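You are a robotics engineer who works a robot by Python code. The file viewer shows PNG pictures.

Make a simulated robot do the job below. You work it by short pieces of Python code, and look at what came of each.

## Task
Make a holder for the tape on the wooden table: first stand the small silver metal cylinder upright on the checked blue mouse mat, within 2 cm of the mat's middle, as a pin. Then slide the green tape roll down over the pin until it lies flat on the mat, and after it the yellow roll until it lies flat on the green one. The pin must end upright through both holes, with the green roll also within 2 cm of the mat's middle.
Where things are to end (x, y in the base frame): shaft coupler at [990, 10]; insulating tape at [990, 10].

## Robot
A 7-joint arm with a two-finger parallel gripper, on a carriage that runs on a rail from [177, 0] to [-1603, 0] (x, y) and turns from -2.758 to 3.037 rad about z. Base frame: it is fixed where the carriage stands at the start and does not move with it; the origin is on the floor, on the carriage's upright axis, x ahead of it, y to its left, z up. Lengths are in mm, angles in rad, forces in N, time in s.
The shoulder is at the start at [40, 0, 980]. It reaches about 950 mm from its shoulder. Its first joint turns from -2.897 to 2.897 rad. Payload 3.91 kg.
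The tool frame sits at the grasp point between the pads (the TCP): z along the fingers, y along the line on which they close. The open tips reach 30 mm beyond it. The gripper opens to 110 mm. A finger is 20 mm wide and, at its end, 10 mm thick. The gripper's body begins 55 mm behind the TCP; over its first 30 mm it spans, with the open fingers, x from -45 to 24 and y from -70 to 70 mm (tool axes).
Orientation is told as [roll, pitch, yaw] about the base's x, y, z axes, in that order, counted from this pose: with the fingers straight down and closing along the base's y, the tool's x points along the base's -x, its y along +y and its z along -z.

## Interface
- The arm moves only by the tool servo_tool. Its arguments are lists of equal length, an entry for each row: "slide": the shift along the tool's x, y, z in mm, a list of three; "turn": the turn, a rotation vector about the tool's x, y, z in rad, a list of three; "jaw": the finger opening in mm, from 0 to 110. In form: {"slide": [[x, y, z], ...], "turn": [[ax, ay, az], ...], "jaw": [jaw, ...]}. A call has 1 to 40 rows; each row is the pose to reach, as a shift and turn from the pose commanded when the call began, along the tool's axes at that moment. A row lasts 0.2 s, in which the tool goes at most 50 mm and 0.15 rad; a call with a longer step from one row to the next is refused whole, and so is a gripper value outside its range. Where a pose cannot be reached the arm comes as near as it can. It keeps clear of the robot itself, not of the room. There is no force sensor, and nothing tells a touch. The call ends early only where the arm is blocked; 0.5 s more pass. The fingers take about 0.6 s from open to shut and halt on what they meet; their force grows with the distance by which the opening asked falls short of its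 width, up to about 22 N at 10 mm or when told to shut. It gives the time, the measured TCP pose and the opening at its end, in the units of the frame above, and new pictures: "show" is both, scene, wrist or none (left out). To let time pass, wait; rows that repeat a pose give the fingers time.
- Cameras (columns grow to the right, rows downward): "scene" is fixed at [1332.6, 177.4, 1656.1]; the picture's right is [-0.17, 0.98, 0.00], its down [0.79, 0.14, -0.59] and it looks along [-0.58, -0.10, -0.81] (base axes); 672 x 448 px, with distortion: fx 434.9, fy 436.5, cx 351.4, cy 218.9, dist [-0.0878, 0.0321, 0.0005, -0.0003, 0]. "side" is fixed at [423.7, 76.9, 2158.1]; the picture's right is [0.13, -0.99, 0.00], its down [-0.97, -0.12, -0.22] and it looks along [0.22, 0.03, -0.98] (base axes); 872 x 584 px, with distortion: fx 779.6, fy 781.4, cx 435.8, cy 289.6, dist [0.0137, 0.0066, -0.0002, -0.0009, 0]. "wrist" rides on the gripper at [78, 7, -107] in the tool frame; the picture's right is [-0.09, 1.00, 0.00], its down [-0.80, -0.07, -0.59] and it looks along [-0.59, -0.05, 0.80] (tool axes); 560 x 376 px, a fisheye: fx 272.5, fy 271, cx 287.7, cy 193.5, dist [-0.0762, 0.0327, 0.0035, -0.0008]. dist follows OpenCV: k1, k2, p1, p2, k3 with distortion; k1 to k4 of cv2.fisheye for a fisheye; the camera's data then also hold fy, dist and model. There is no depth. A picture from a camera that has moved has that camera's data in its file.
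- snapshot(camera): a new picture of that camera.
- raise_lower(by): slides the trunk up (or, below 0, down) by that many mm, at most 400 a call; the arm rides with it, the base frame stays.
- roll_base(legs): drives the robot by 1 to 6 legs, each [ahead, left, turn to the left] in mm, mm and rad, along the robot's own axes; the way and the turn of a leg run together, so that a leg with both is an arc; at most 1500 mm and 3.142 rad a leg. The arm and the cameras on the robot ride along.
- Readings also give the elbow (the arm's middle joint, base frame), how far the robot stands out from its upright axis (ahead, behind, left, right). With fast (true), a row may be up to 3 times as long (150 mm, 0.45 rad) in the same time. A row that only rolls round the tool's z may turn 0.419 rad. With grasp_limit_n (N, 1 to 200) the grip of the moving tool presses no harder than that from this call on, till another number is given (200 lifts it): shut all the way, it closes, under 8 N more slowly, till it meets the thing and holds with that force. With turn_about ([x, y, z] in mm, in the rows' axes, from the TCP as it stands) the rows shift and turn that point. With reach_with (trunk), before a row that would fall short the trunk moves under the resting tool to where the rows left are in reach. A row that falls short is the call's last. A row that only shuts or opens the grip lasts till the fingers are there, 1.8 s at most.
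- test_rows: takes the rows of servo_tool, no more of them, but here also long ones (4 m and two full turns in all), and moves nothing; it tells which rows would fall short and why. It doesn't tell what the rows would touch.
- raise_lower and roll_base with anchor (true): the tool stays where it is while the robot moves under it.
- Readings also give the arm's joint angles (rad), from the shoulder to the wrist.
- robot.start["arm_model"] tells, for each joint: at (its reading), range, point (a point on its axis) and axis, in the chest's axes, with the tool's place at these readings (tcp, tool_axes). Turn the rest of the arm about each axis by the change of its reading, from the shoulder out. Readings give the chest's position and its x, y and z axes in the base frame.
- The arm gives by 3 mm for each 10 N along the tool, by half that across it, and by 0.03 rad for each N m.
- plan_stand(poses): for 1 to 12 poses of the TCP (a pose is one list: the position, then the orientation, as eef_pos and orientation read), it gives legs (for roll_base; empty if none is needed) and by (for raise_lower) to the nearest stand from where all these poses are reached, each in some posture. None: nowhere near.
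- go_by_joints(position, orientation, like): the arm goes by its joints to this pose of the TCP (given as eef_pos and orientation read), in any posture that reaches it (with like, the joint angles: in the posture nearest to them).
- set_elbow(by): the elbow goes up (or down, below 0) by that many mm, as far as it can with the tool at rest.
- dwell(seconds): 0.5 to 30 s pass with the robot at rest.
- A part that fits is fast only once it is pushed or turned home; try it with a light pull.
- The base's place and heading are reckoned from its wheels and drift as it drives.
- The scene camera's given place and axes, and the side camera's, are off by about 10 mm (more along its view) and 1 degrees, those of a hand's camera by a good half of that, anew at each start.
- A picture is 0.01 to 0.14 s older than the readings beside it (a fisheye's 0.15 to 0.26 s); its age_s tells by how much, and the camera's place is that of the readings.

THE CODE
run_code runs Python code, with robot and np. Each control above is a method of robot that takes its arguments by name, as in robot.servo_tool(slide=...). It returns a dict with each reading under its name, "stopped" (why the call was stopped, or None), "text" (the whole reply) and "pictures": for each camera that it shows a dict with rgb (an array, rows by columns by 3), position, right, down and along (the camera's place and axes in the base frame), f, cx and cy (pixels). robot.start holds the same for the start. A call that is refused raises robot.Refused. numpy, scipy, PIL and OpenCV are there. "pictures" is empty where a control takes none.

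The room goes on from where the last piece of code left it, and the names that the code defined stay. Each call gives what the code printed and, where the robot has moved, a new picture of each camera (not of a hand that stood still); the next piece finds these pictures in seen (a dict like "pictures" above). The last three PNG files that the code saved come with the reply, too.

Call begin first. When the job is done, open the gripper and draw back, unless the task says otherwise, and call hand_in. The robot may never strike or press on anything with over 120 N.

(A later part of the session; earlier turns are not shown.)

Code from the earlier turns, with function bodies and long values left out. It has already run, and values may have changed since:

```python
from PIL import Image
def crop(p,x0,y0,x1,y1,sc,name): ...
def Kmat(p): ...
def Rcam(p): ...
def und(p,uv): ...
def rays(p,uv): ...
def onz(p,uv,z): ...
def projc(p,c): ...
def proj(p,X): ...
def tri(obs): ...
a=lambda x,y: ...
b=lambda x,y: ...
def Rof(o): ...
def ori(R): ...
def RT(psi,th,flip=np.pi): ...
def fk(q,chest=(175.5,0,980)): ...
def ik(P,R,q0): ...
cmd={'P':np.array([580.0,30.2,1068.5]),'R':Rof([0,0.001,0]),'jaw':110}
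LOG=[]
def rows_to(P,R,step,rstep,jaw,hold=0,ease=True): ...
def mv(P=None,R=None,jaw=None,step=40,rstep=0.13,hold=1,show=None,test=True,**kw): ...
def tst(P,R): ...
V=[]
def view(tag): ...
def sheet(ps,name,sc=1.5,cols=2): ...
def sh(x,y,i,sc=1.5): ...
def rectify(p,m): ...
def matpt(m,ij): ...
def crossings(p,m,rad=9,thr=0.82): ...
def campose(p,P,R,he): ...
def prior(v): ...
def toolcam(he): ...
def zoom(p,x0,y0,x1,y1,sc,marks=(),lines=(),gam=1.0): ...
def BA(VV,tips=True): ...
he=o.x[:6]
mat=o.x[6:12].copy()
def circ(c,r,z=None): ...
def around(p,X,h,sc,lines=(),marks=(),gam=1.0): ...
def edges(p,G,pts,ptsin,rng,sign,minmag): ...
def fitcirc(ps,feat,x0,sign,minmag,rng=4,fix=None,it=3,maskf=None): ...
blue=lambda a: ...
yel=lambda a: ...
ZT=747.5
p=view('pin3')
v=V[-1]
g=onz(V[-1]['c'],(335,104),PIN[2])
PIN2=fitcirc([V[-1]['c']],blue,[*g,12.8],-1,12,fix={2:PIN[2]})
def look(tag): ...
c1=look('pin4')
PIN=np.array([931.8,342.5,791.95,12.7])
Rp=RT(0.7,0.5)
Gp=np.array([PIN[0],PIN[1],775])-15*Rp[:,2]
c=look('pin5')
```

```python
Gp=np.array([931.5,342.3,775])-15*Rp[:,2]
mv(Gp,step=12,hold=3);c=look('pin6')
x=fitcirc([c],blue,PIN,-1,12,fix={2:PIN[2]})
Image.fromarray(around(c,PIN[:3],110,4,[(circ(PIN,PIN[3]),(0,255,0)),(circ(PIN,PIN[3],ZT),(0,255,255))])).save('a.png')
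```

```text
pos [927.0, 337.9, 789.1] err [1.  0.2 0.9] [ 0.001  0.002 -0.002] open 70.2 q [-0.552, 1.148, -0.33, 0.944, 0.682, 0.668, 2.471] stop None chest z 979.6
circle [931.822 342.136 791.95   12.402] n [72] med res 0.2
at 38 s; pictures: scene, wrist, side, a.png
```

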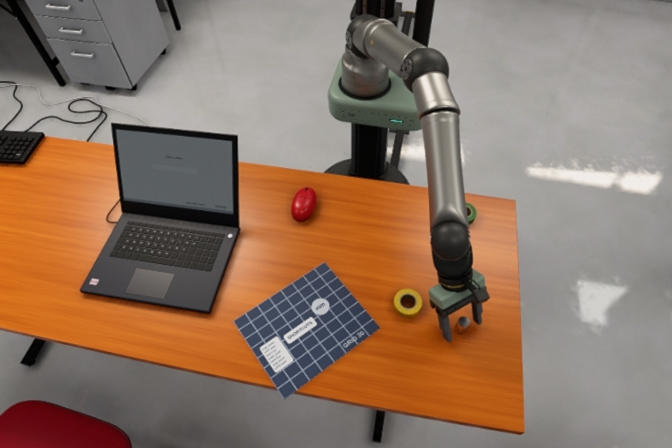

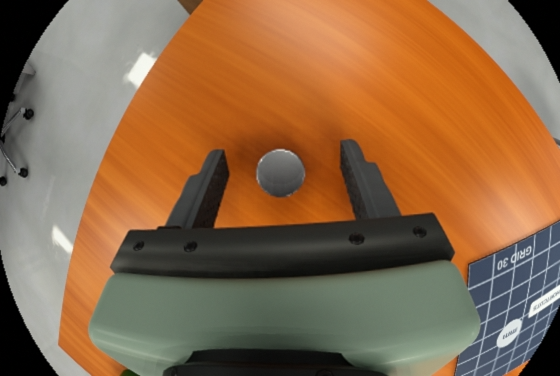

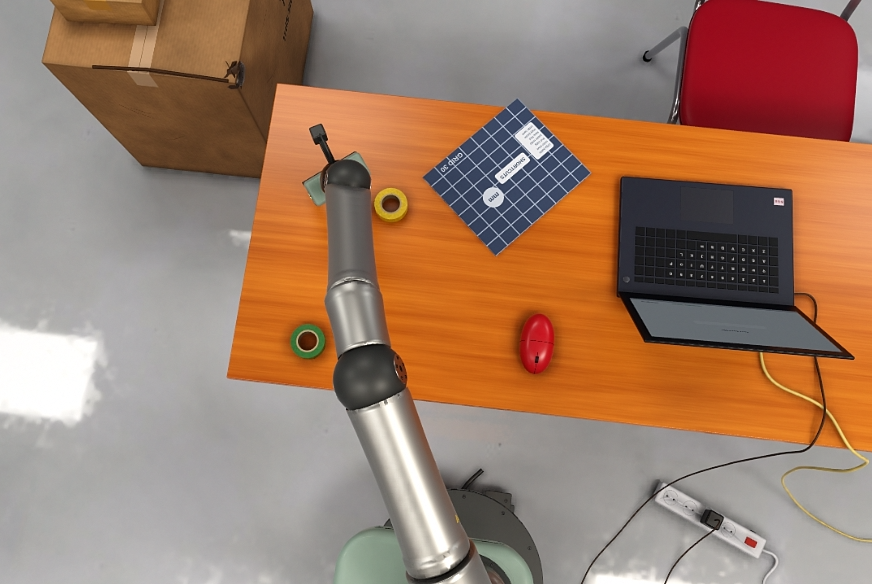

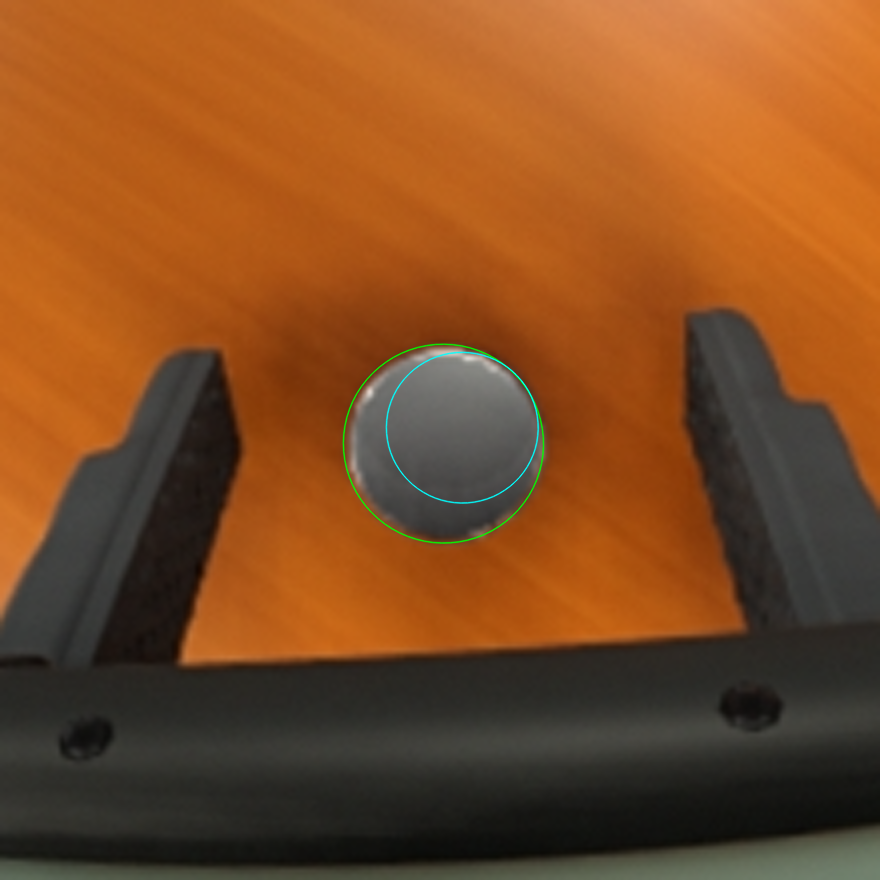

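```python
def jaws(seq):
    n=len(seq);r=robot.servo_tool(slide=[[0,0,0]]*n,turn=[[0,0,0]]*n,jaw=[float(j) for j in seq]);cmd['jaw']=float(seq[-1])
    LOG.append((cmd['P'].copy(),cmd['R'].copy(),r));print('opening',r['opening'],r['eef_pos'],r['stopped']);return r
def intool(z_tool_pt,feat,rad,sign,mag=12,fixz=True,x0=None,maskf=None):
    c=look('t');x=fitcirc([c],feat,[*z_tool_pt,rad],sign,mag,fix={2:z_tool_pt[2]},maskf=maskf);P,R=prior(V[-1]);print('rel',R.T@(x[:3]-P));return c,x
jaws([55,42,34,30,26,22,18,12,5,0,0,0])
c,x=intool(PIN[:3],blue,12.5,-1)
mv(Gp+[0,0,70],step=15,hold=3)
c2,x2=intool(PIN[:3]+[0,0,70],blue,12.5,-1)
Image.fromarray(np.hstack([around(c,x[:3],70,5,[(circ(x,x[3]),(0,255,0))]),around(c2,x2[:3],70,5,[(circ(x2,x2[3]),(0,255,0))])])).save('a.png')
```

```text
opening 23.8 [927.0, 337.9, 789.2] None
circle [932.212 342.475 791.95   12.037] n [57] med res 0.23
rel [8.054 0.08  0.672]
pos [925.8, 337.7, 858.0] err [-0.2  0.  -0.2] [ 0.001  0.002 -0.002] open 23.8 q [-0.567, 1.061, -0.37, 0.929, 0.649, 0.773, 2.524] stop None chest z 979.6
circle [931.092 341.853 861.95   12.444] n [65] med res 0.43
rel [ 7.697  0.144 -0.207]
at 43 s; pictures: scene, wrist, side, a.png
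```

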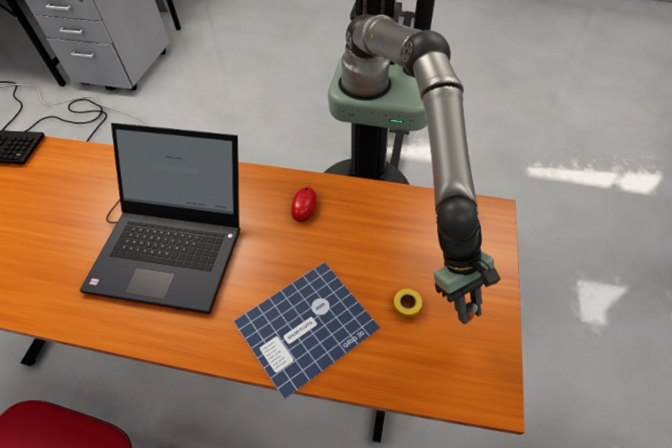

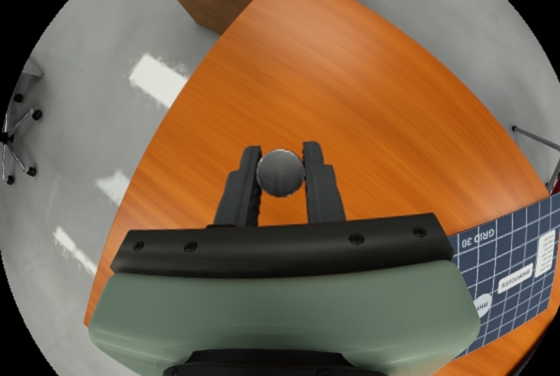

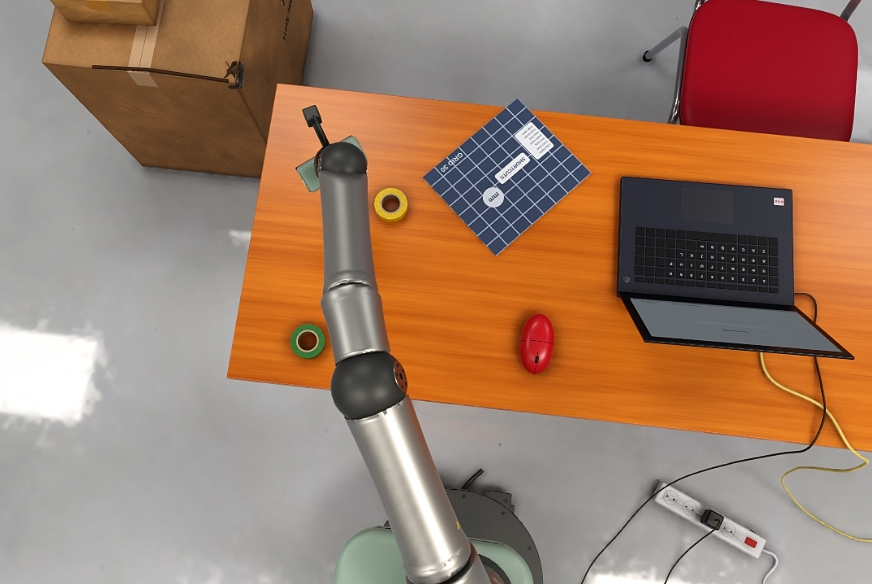

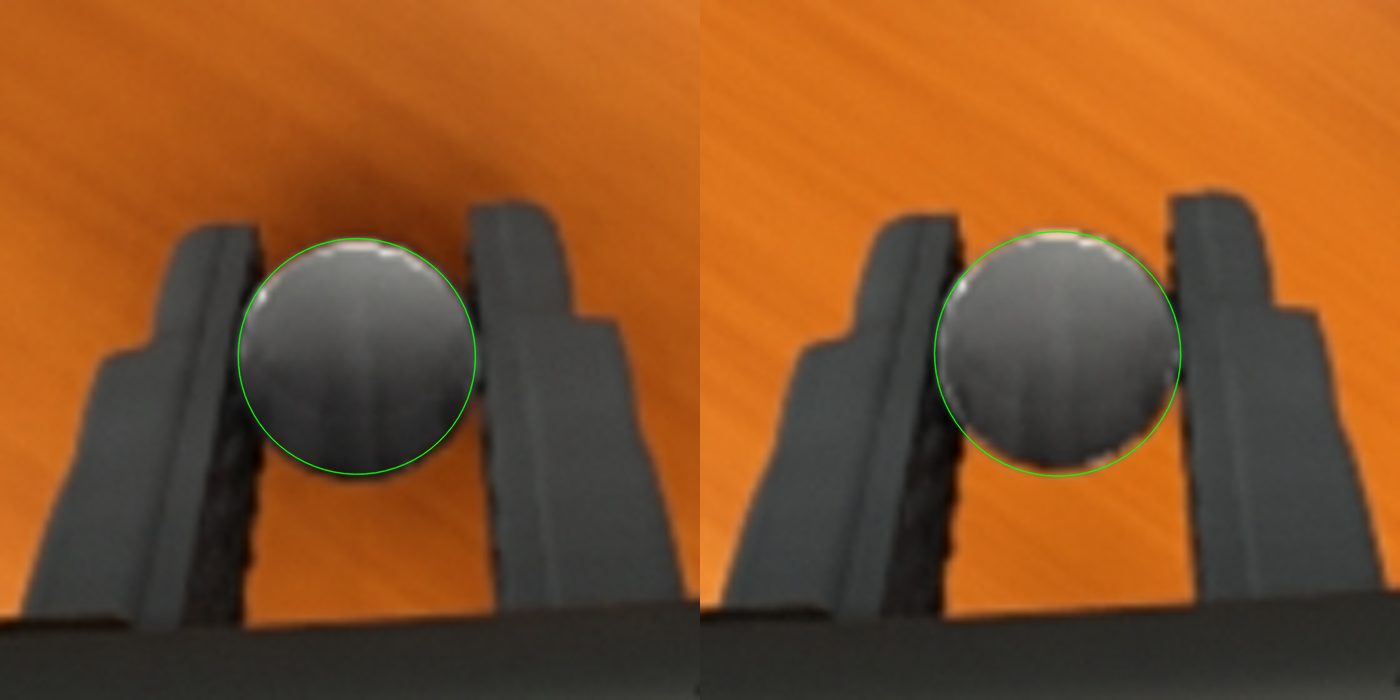

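```python
Rm=RT(0.35,0.5)
TG=np.array([987.,10.])
Gm=np.array([TG[0],TG[1],775+3])-15*Rm[:,2]
tst(Gm+[0,0,60],Rm)
mv(Gm+[0,0,60],Rm,step=30,hold=2)
mv(Gm+[0,0,15],step=15,hold=3)
c,x=intool(np.array([*TG,PIN[2]+18]),blue,12.5,-1)
def matcam(c,m=None):
    m=mat if m is None else m
    ij,uv=crossings(c,m);X=onz(c,uv,m[2]);d=X-matpt(m,ij);print('mat check n',len(ij),'offset',np.median(d,0),'spread',d.std(0));return ij,uv
V[-1]['ij'],V[-1]['uv']=matcam(c)
Image.fromarray(around(c,x[:3],110,4,[(circ(x,x[3]),(0,255,0))],[(mat[:3],(255,0,0))])).save('a.png')
ps=robot.snapshot(camera='scene')['pictures']['scene']
Image.fromarray(zoom(ps,240,250,380,390,7)).save('b.png')
```

```text
every row is in reach
pos [980.3, 7.6, 851.0] err [ 0.1  0.1 -0.2] [ 0.001 -0.002 -0.001] open 23.8 q [-0.141, 1.0, -0.368, 1.073, 0.744, 0.73, 2.327] stop None chest z 979.6
pos [980.7, 6.3, 806.8] err [ 0.5 -1.2  0.6] [ 0.001 -0.002 -0.001] open 23.8 q [-0.126, 1.058, -0.333, 1.084, 0.77, 0.661, 2.285] stop None chest z 979.6
circle [986.994   9.208 809.95   12.355] n [41] med res 0.31
rel [7.728 0.079 0.278]
mat check n 22 offset [-0.017 -0.467  0.   ] spread [0.086 0.107 0.   ]
at 50 s; pictures: scene, wrist, side, a.png, b.png
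```

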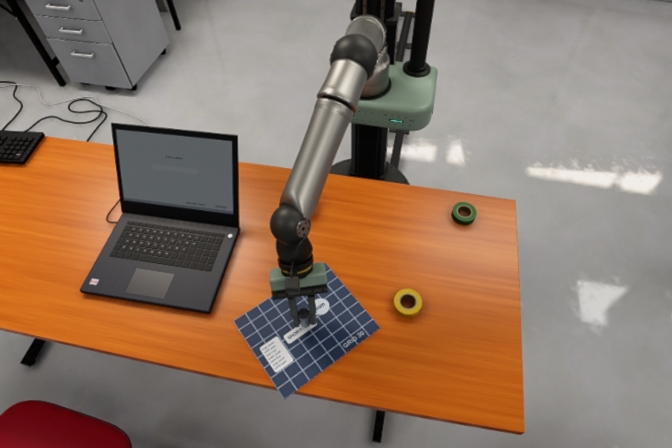

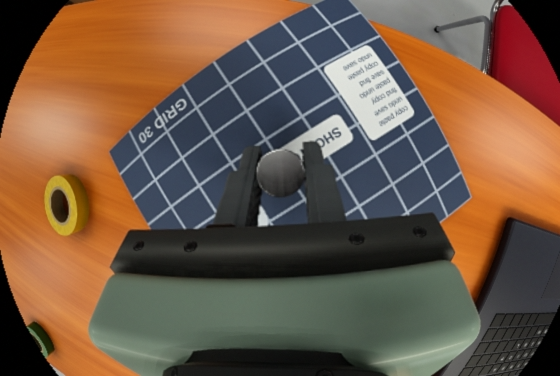

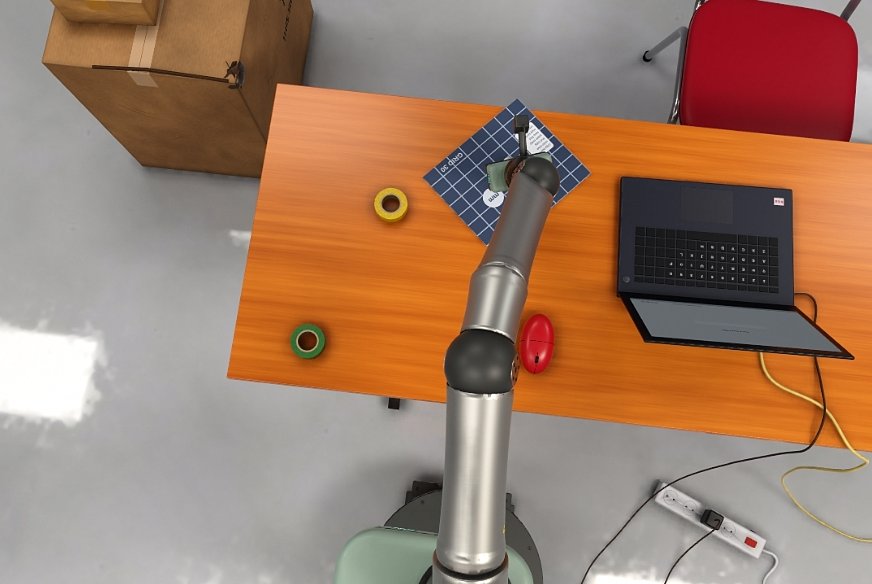

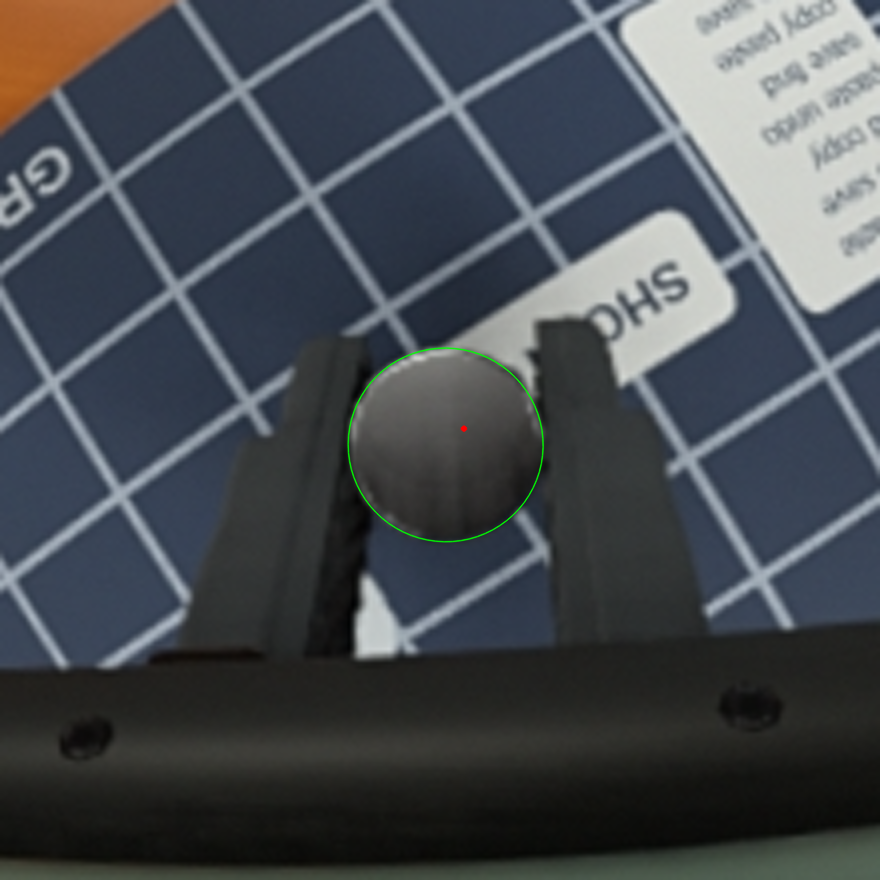

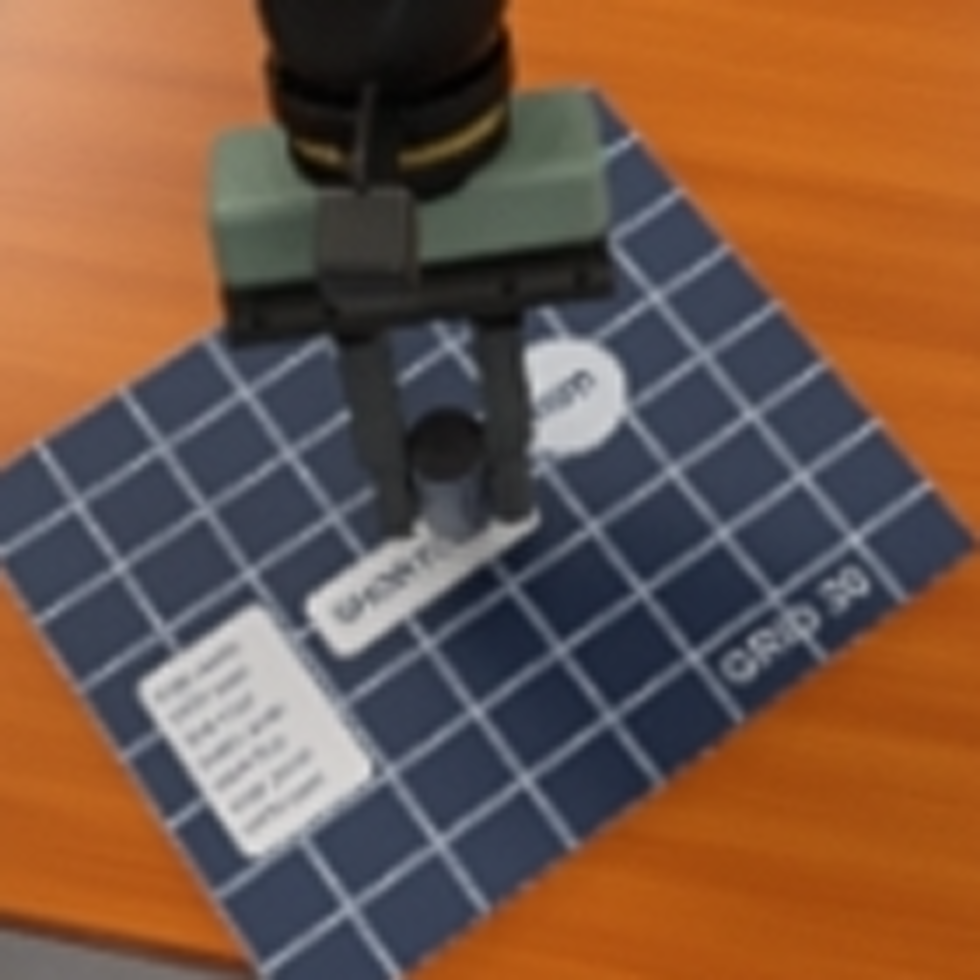

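```python
mv(Gm+[0,0,4],step=5,hold=1)
mv(Gm+[0,0,-0.8],step=1.5,hold=3)
c=look('down');matcam(c)
jaws([12,16,19,22,25,28,32,40,50,60,60,60])
c=look('rel');x=fitcirc([c],blue,[*TG,795,12.5],-1,8,fix={2:795})
mv(Gm+[0,0,70],step=15,hold=3)
c2=look('rel2')
Image.fromarray(np.hstack([around(q,[*TG,795],70,5,[(circ([*TG,795],12.5),(0,255,0))]) for q in (c,c2)])).save('a.png')
```

```text
pos [981.3, 7.2, 795.9] err [ 1.1 -0.3  0.7] [ 0.001 -0.002 -0.001] open 23.8 q [-0.122, 1.073, -0.326, 1.084, 0.777, 0.646, 2.274] stop None chest z 979.6
pos [980.8, 7.5, 791.8] err [ 0.6 -0.   1.4] [ 0.001 -0.004 -0.001] open 23.8 q [-0.12, 1.079, -0.323, 1.084, 0.778, 0.639, 2.271] stop None chest z 979.6
mat check n 23 offset [-0.014 -0.349  0.   ] spread [0.238 0.299 0.   ]
opening 59.3 [980.7, 6.5, 790.7] None
circle [987.048   9.716 795.     12.538] n [39] med res 0.43
pos [980.4, 8.5, 862.2] err [0.2 1.  1. ] [0.002 0.001 0.001] open 59.3 q [-0.143, 0.993, -0.377, 1.061, 0.731, 0.754, 2.344] stop None chest z 979.6
at 59 s; pictures: scene, wrist, side, a.png
```

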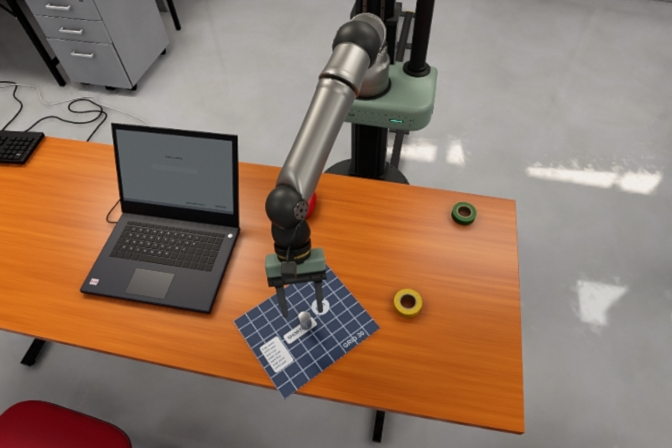

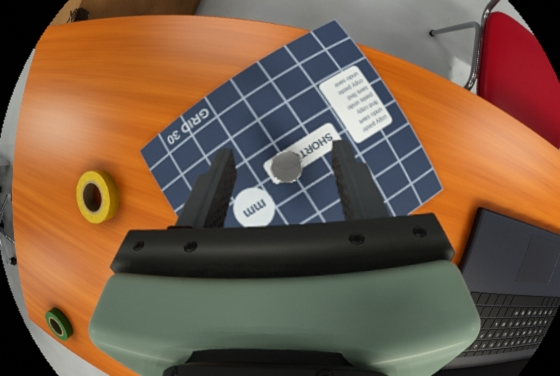

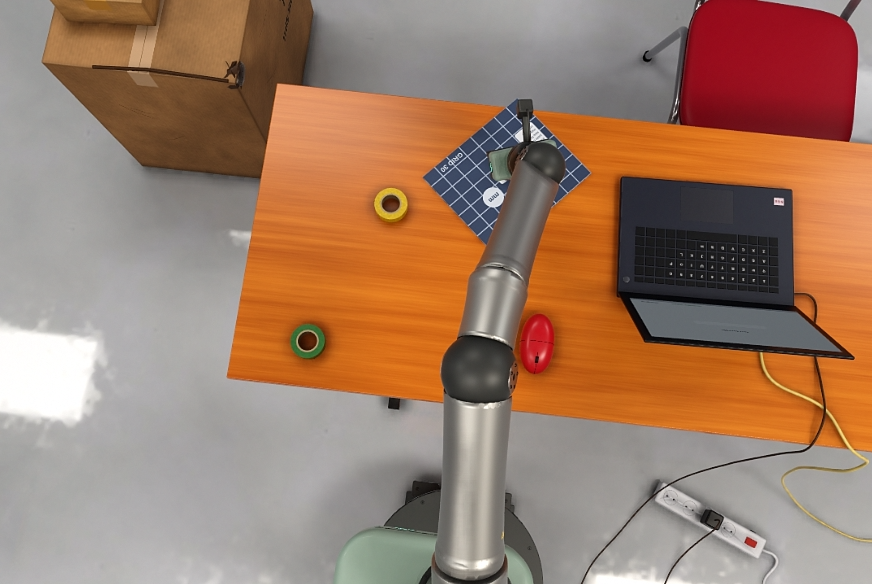

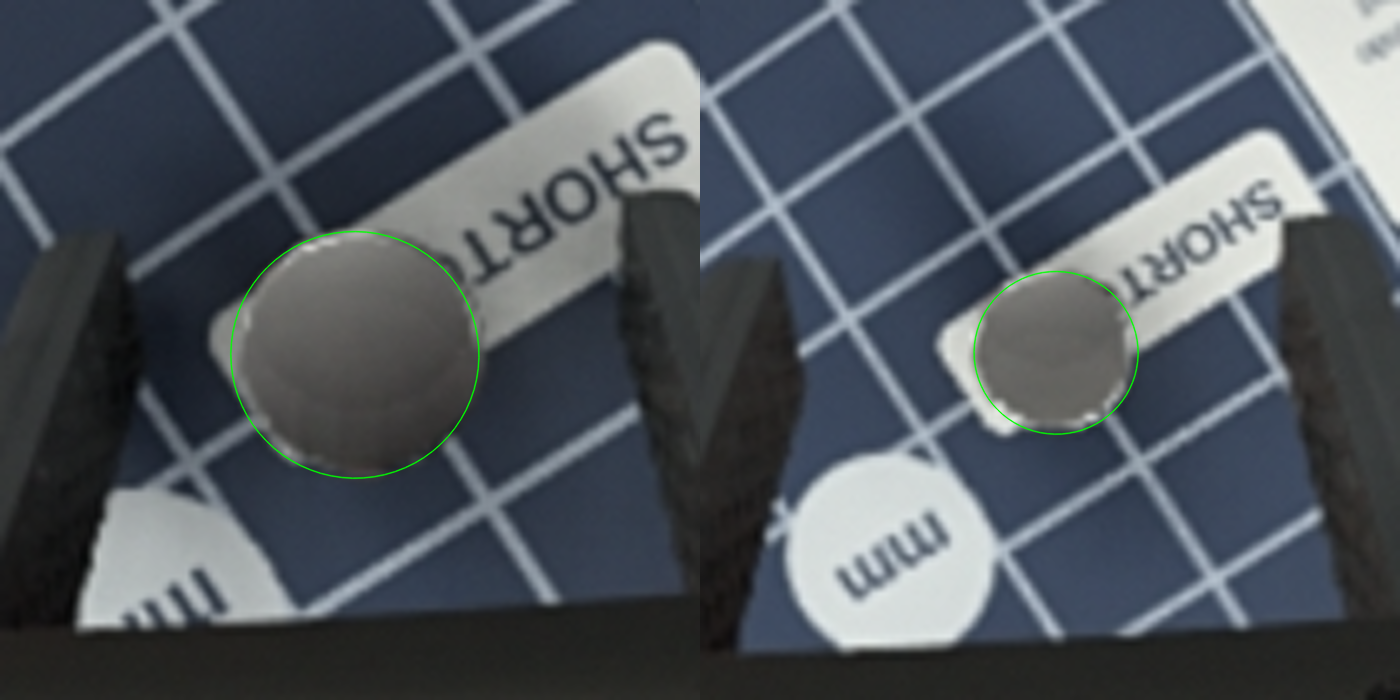

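```python
qn=np.array(LOG[-1][2]['joint angles'])
for psi in (1.0,1.3,1.6):
    print(psi,*ik(np.array([612,325,781]),RT(psi,0.5),qn+[-0.6,0,0,0,0,0,0]))
mv(Gm+[-20,20,110],jaw=100)
tst([700,300,890],RT(1.2,0.5))
mv([700,300,890],RT(1.2,0.5),hold=3);g1=look('g1')
mv([620,330,870],RT(1.45,0.5),hold=3);g2=look('g2')
sheet([g1,g2],'a.png')
```

```text
1.0 [-0.268  0.627  0.407  2.144  0.463 -0.053  2.223] 0.013984579556839355
1.3 [-0.13   0.676  0.511  2.092  0.5    0.094  1.838] 0.0142220527394408
1.6 [-0.217  0.676  0.365  2.014  0.724  0.337  1.353] 0.013704526991896794
pos [959.7, 27.0, 902.6] err [-0.5 -0.5  1.4] [0.    0.002 0.001] open 99.6 q [-0.202, 0.888, -0.401, 1.157, 0.709, 0.761, 2.375] stop None chest z 979.6
every row is in reach
pos [700.2, 299.2, 891.6] err [ 0.2 -0.8  1.6] [-0.004  0.001 -0.   ] open 99.6 q [-0.471, 0.494, -0.045, 1.855, 0.744, 0.543, 1.778] stop None chest z 979.5
pos [619.0, 329.2, 869.3] err [-1.  -0.8 -0.7] [ 0.006 -0.003  0.001] open 99.6 q [-0.449, 0.452, 0.101, 2.012, 0.805, 0.494, 1.539] stop None chest z 979.5
at 66 s; pictures: scene, wrist, side, a.png
```

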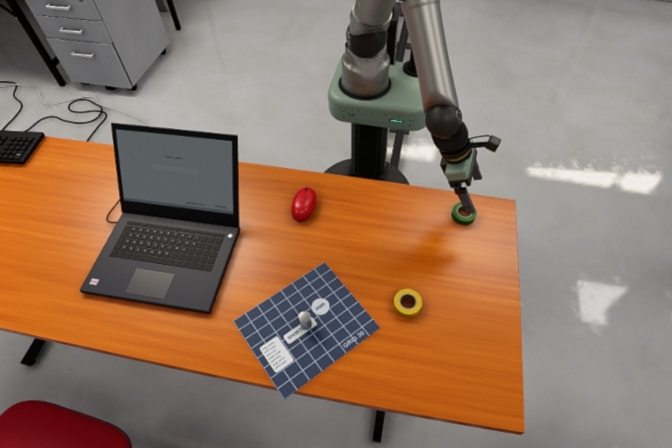

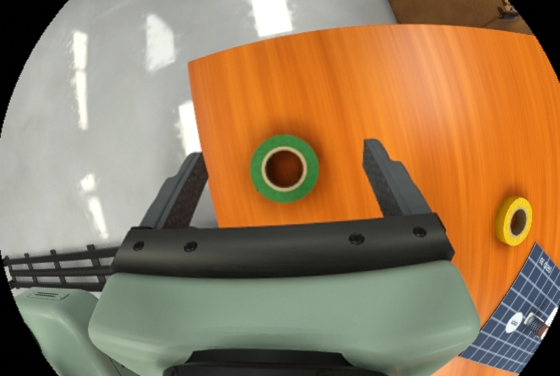

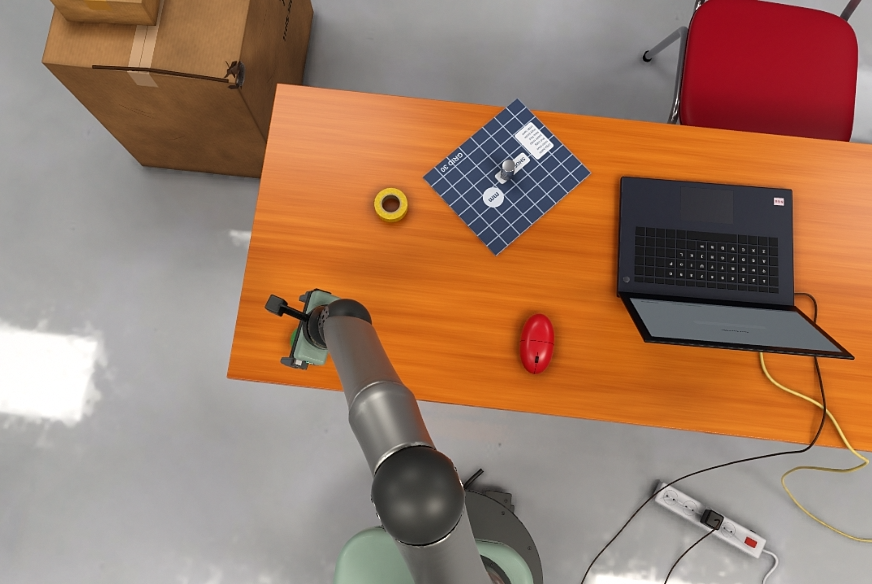

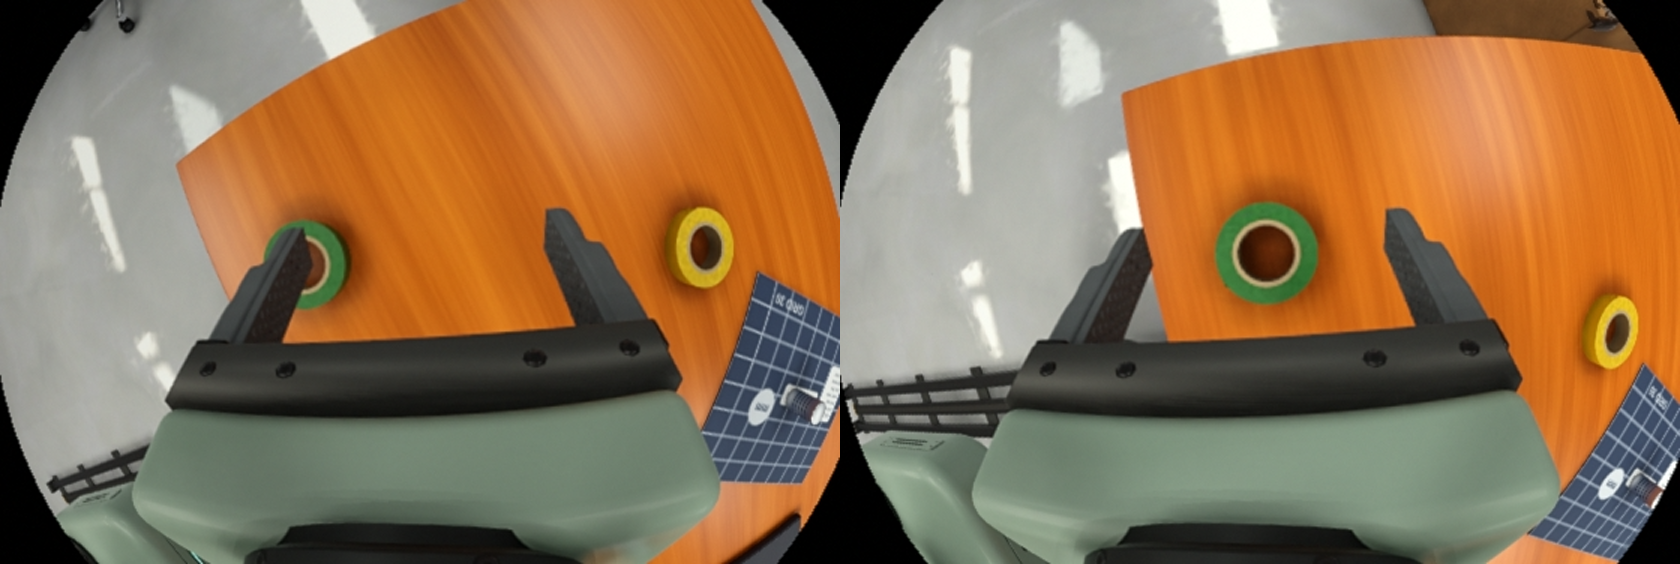

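```python
mv([620,250,850],RT(1.45,0.5),hold=3);g3=look('g3')
mv([620,322,830],RT(1.45,0.5),hold=3);g4=look('g4')
g=onz(g2,sh(1267,253,1),766)
grn=lambda a:a[...,1]-a[...,0]
lum=lambda a:a[...,1]
GO=fitcirc([g2,g3,g4],grn,[*g,31],-1,12,5)
GI=fitcirc([g2,g3,g4],lum,[*GO[:3],17],1,12,3)
for q in (g2,g3,g4): fitcirc([q],lum,GI,1,12,3,fix={2:GI[2]})
L=[(circ(GO,GO[3]),(255,0,0)),(circ(GI,GI[3]),(255,0,0)),(circ(GO,GO[3],ZT),(0,255,255)),(circ(GI,GI[3],ZT),(0,255,255))]
Image.fromarray(np.vstack([np.hstack([around(q,GO[:3],55,6,L,gam=0.7) for q in qs]) for qs in ((g3,g4),(g1,V[7]['c']))])).save('a.png')
```

```text
pos [619.8, 248.0, 850.3] err [-0.2 -2.   0.3] [ 0.006 -0.003  0.001] open 99.6 q [-0.248, 0.429, 0.138, 2.135, 0.897, 0.499, 1.272] stop None chest z 979.5
pos [620.4, 322.1, 829.8] err [ 0.4  0.1 -0.2] [ 0.004 -0.002  0.002] open 99.6 q [-0.393, 0.532, 0.152, 2.035, 0.899, 0.417, 1.4] stop None chest z 979.5
circle [616.32  334.669 766.324  30.965] n [72, 72, 72] med res 0.16
circle [616.378 334.619 767.07   17.079] n [72, 72, 72] med res 0.2
circle [616.224 334.784 767.07   17.035] n [72] med res 0.1
circle [616.144 334.657 767.07   17.092] n [72] med res 0.1
circle [616.86  334.332 767.07   17.158] n [72] med res 0.1
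at 69 s; pictures: scene, wrist, side, a.png
```

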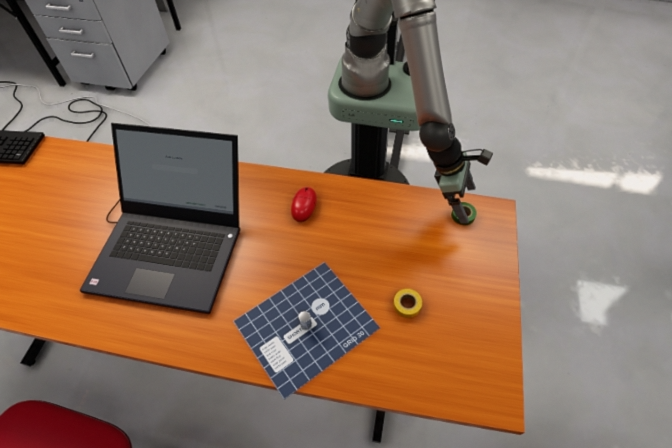

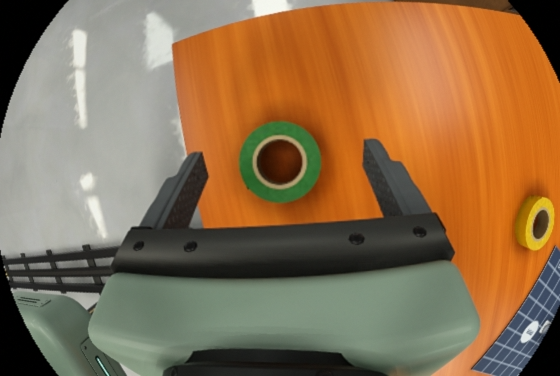

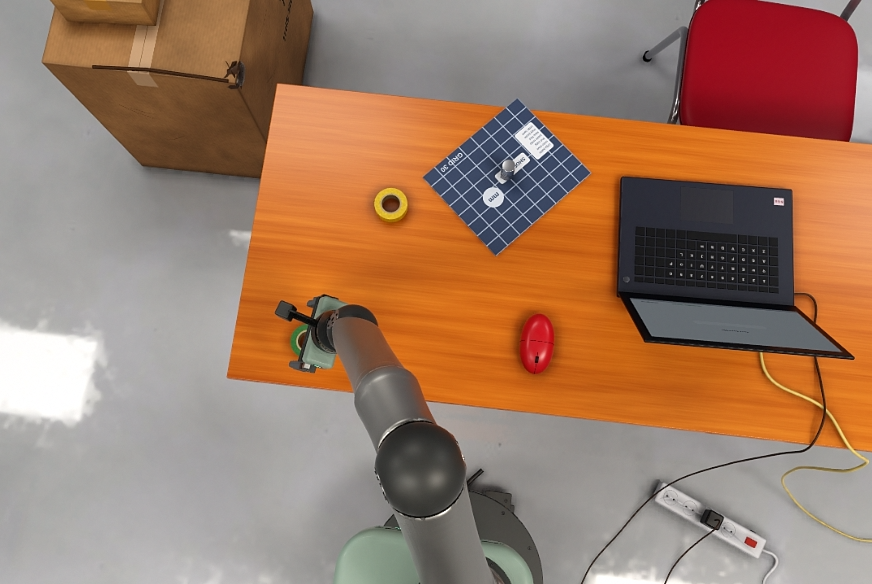

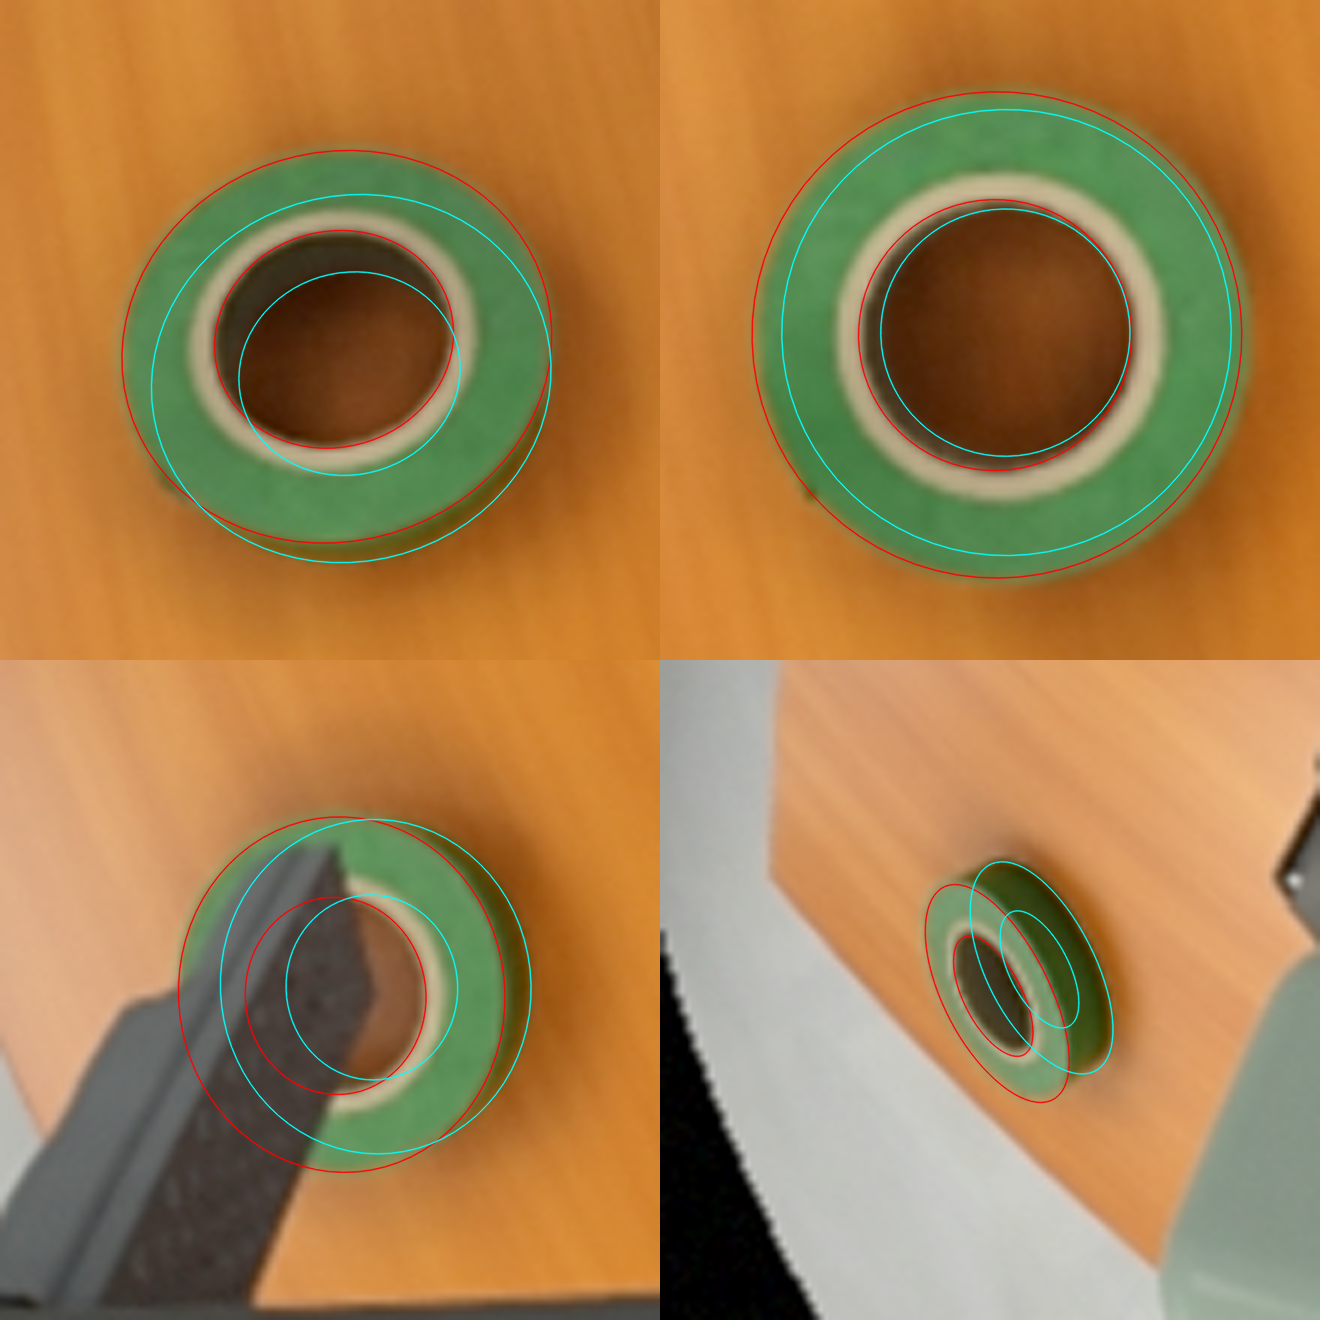

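```python
def fwd(psi): return np.array([np.cos(psi),np.sin(psi),0])
Rg=RT(1.45,0.5)
Gg=np.array([616.4,334.6,781.5])-10*fwd(1.45)
mv(Gg+[0,0,30],Rg,step=15,hold=3);c=look('g5')
x=fitcirc([c],lum,GI,1,12,4,fix={2:766.6})
assert np.linalg.norm(x[:2]-GI[:2])<2.5
mv(Gg,step=7,hold=3)
c,x=intool(np.array([616.4,334.6,766.6]),lum,17,1)
Image.fromarray(around(c,x[:3],110,4,[(circ(x,x[3]),(255,0,0))])).save('a.png')
```

```text
pos [615.6, 323.7, 811.5] err [ 0.4 -1.   0. ] [ 0.004 -0.002  0.002] open 99.6 q [-0.367, 0.567, 0.194, 2.051, 0.942, 0.367, 1.34] stop None chest z 979.5
circle [616.999 335.047 766.6    17.183] n [72] med res 0.1
pos [614.5, 324.9, 781.6] err [-0.7  0.2  0.1] [ 0.004 -0.002  0.002] open 99.6 q [-0.314, 0.642, 0.257, 2.047, 1.002, 0.298, 1.248] stop None chest z 979.5
circle [616.343 335.04  766.6    17.186] n [72] med res 0.1
rel [ 1.887  0.244 18.09 ]
at 73 s; pictures: scene, wrist, side, a.png
```

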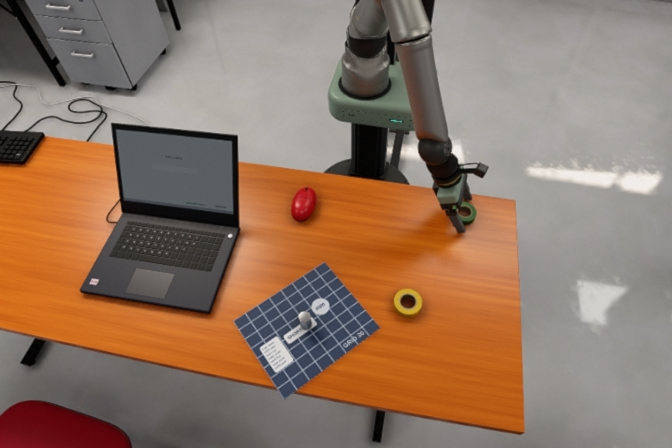

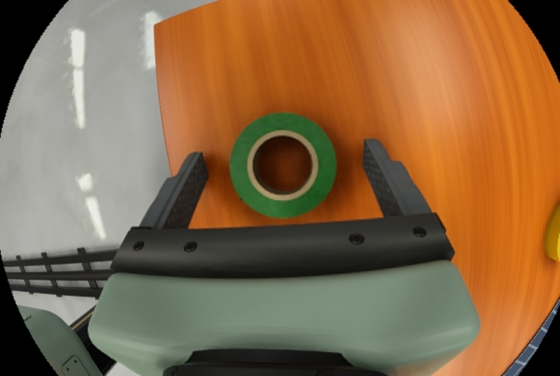

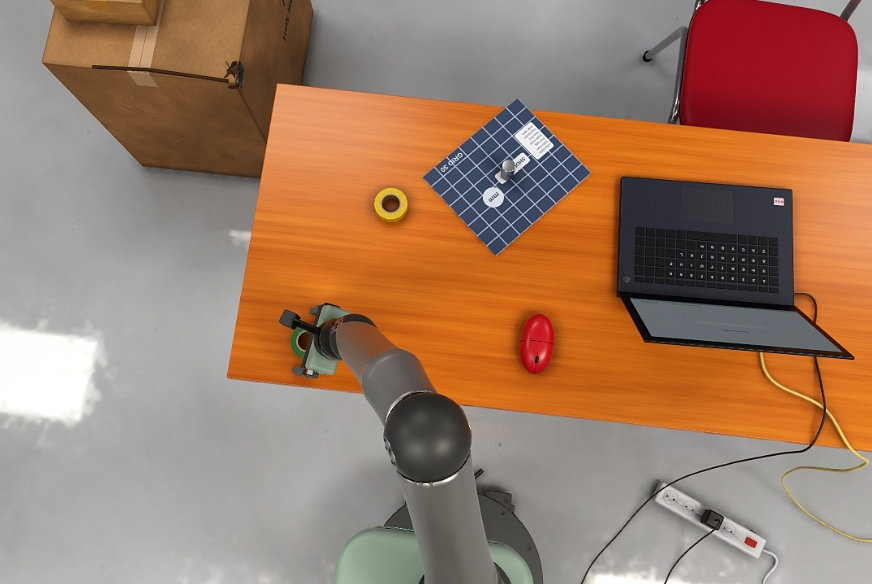

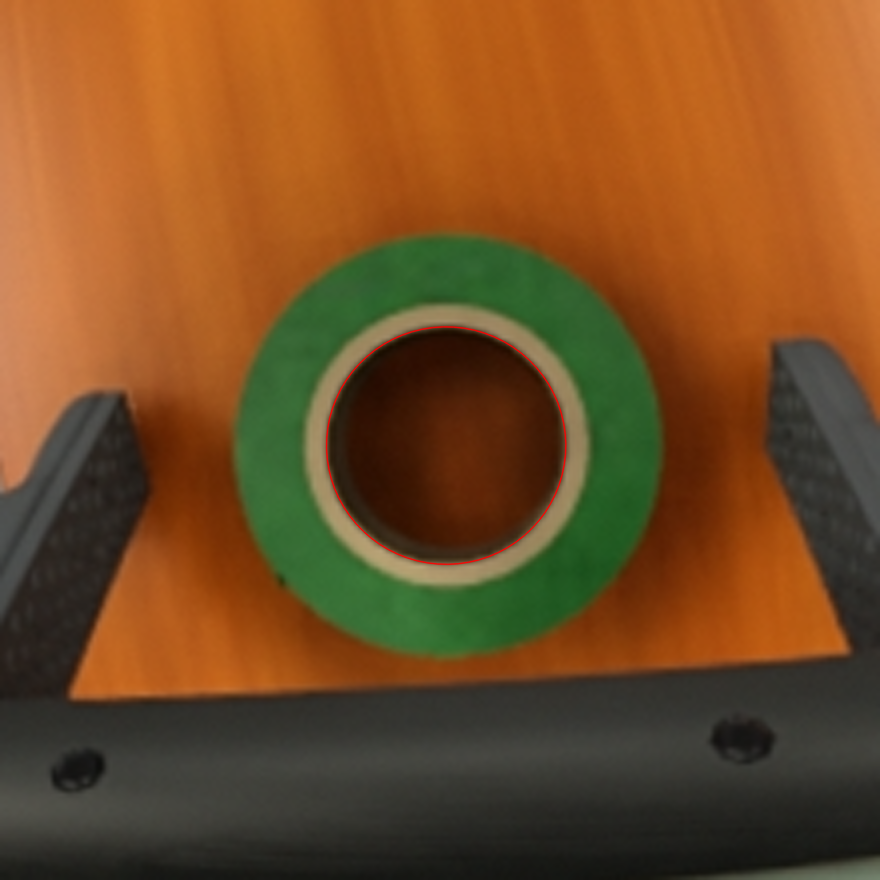

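```python
jaws([88,76,70,66,62,58,54,50,46,46,46])
c,x=intool(np.array([616.4,334.8,766.6]),lum,17,1)
mv(Gg+[0,0,100],step=15,hold=3)
c2,x2=intool(np.array([616.4,334.8,866.6]),lum,17,1)
Image.fromarray(np.hstack([around(c,x[:3],80,5,[(circ(x,x[3]),(255,0,0)),(circ(x,x[3],x[2]-19),(0,255,255))],gam=.7),around(c2,x2[:3],80,5,[(circ(x2,x2[3]),(255,0,0)),(circ(x2,x2[3],x2[2]-19),(0,255,255))],gam=.7)])).save('a.png')
```

```text
opening 60.9 [614.3, 324.1, 781.1] None
circle [616.121 334.737 766.6    17.216] n [72] med res 0.1
rel [ 2.079  0.112 17.91 ]
pos [614.1, 322.9, 880.6] err [-1.1 -1.8 -0.9] [ 0.003 -0.001  0.001] open 60.9 q [-0.463, 0.417, 0.075, 2.028, 0.799, 0.518, 1.55] stop None chest z 979.5
circle [616.193 334.173 866.6    17.304] n [72] med res 0.1
rel [ 2.258  0.282 17.717]
at 79 s; pictures: scene, wrist, side, a.png
```

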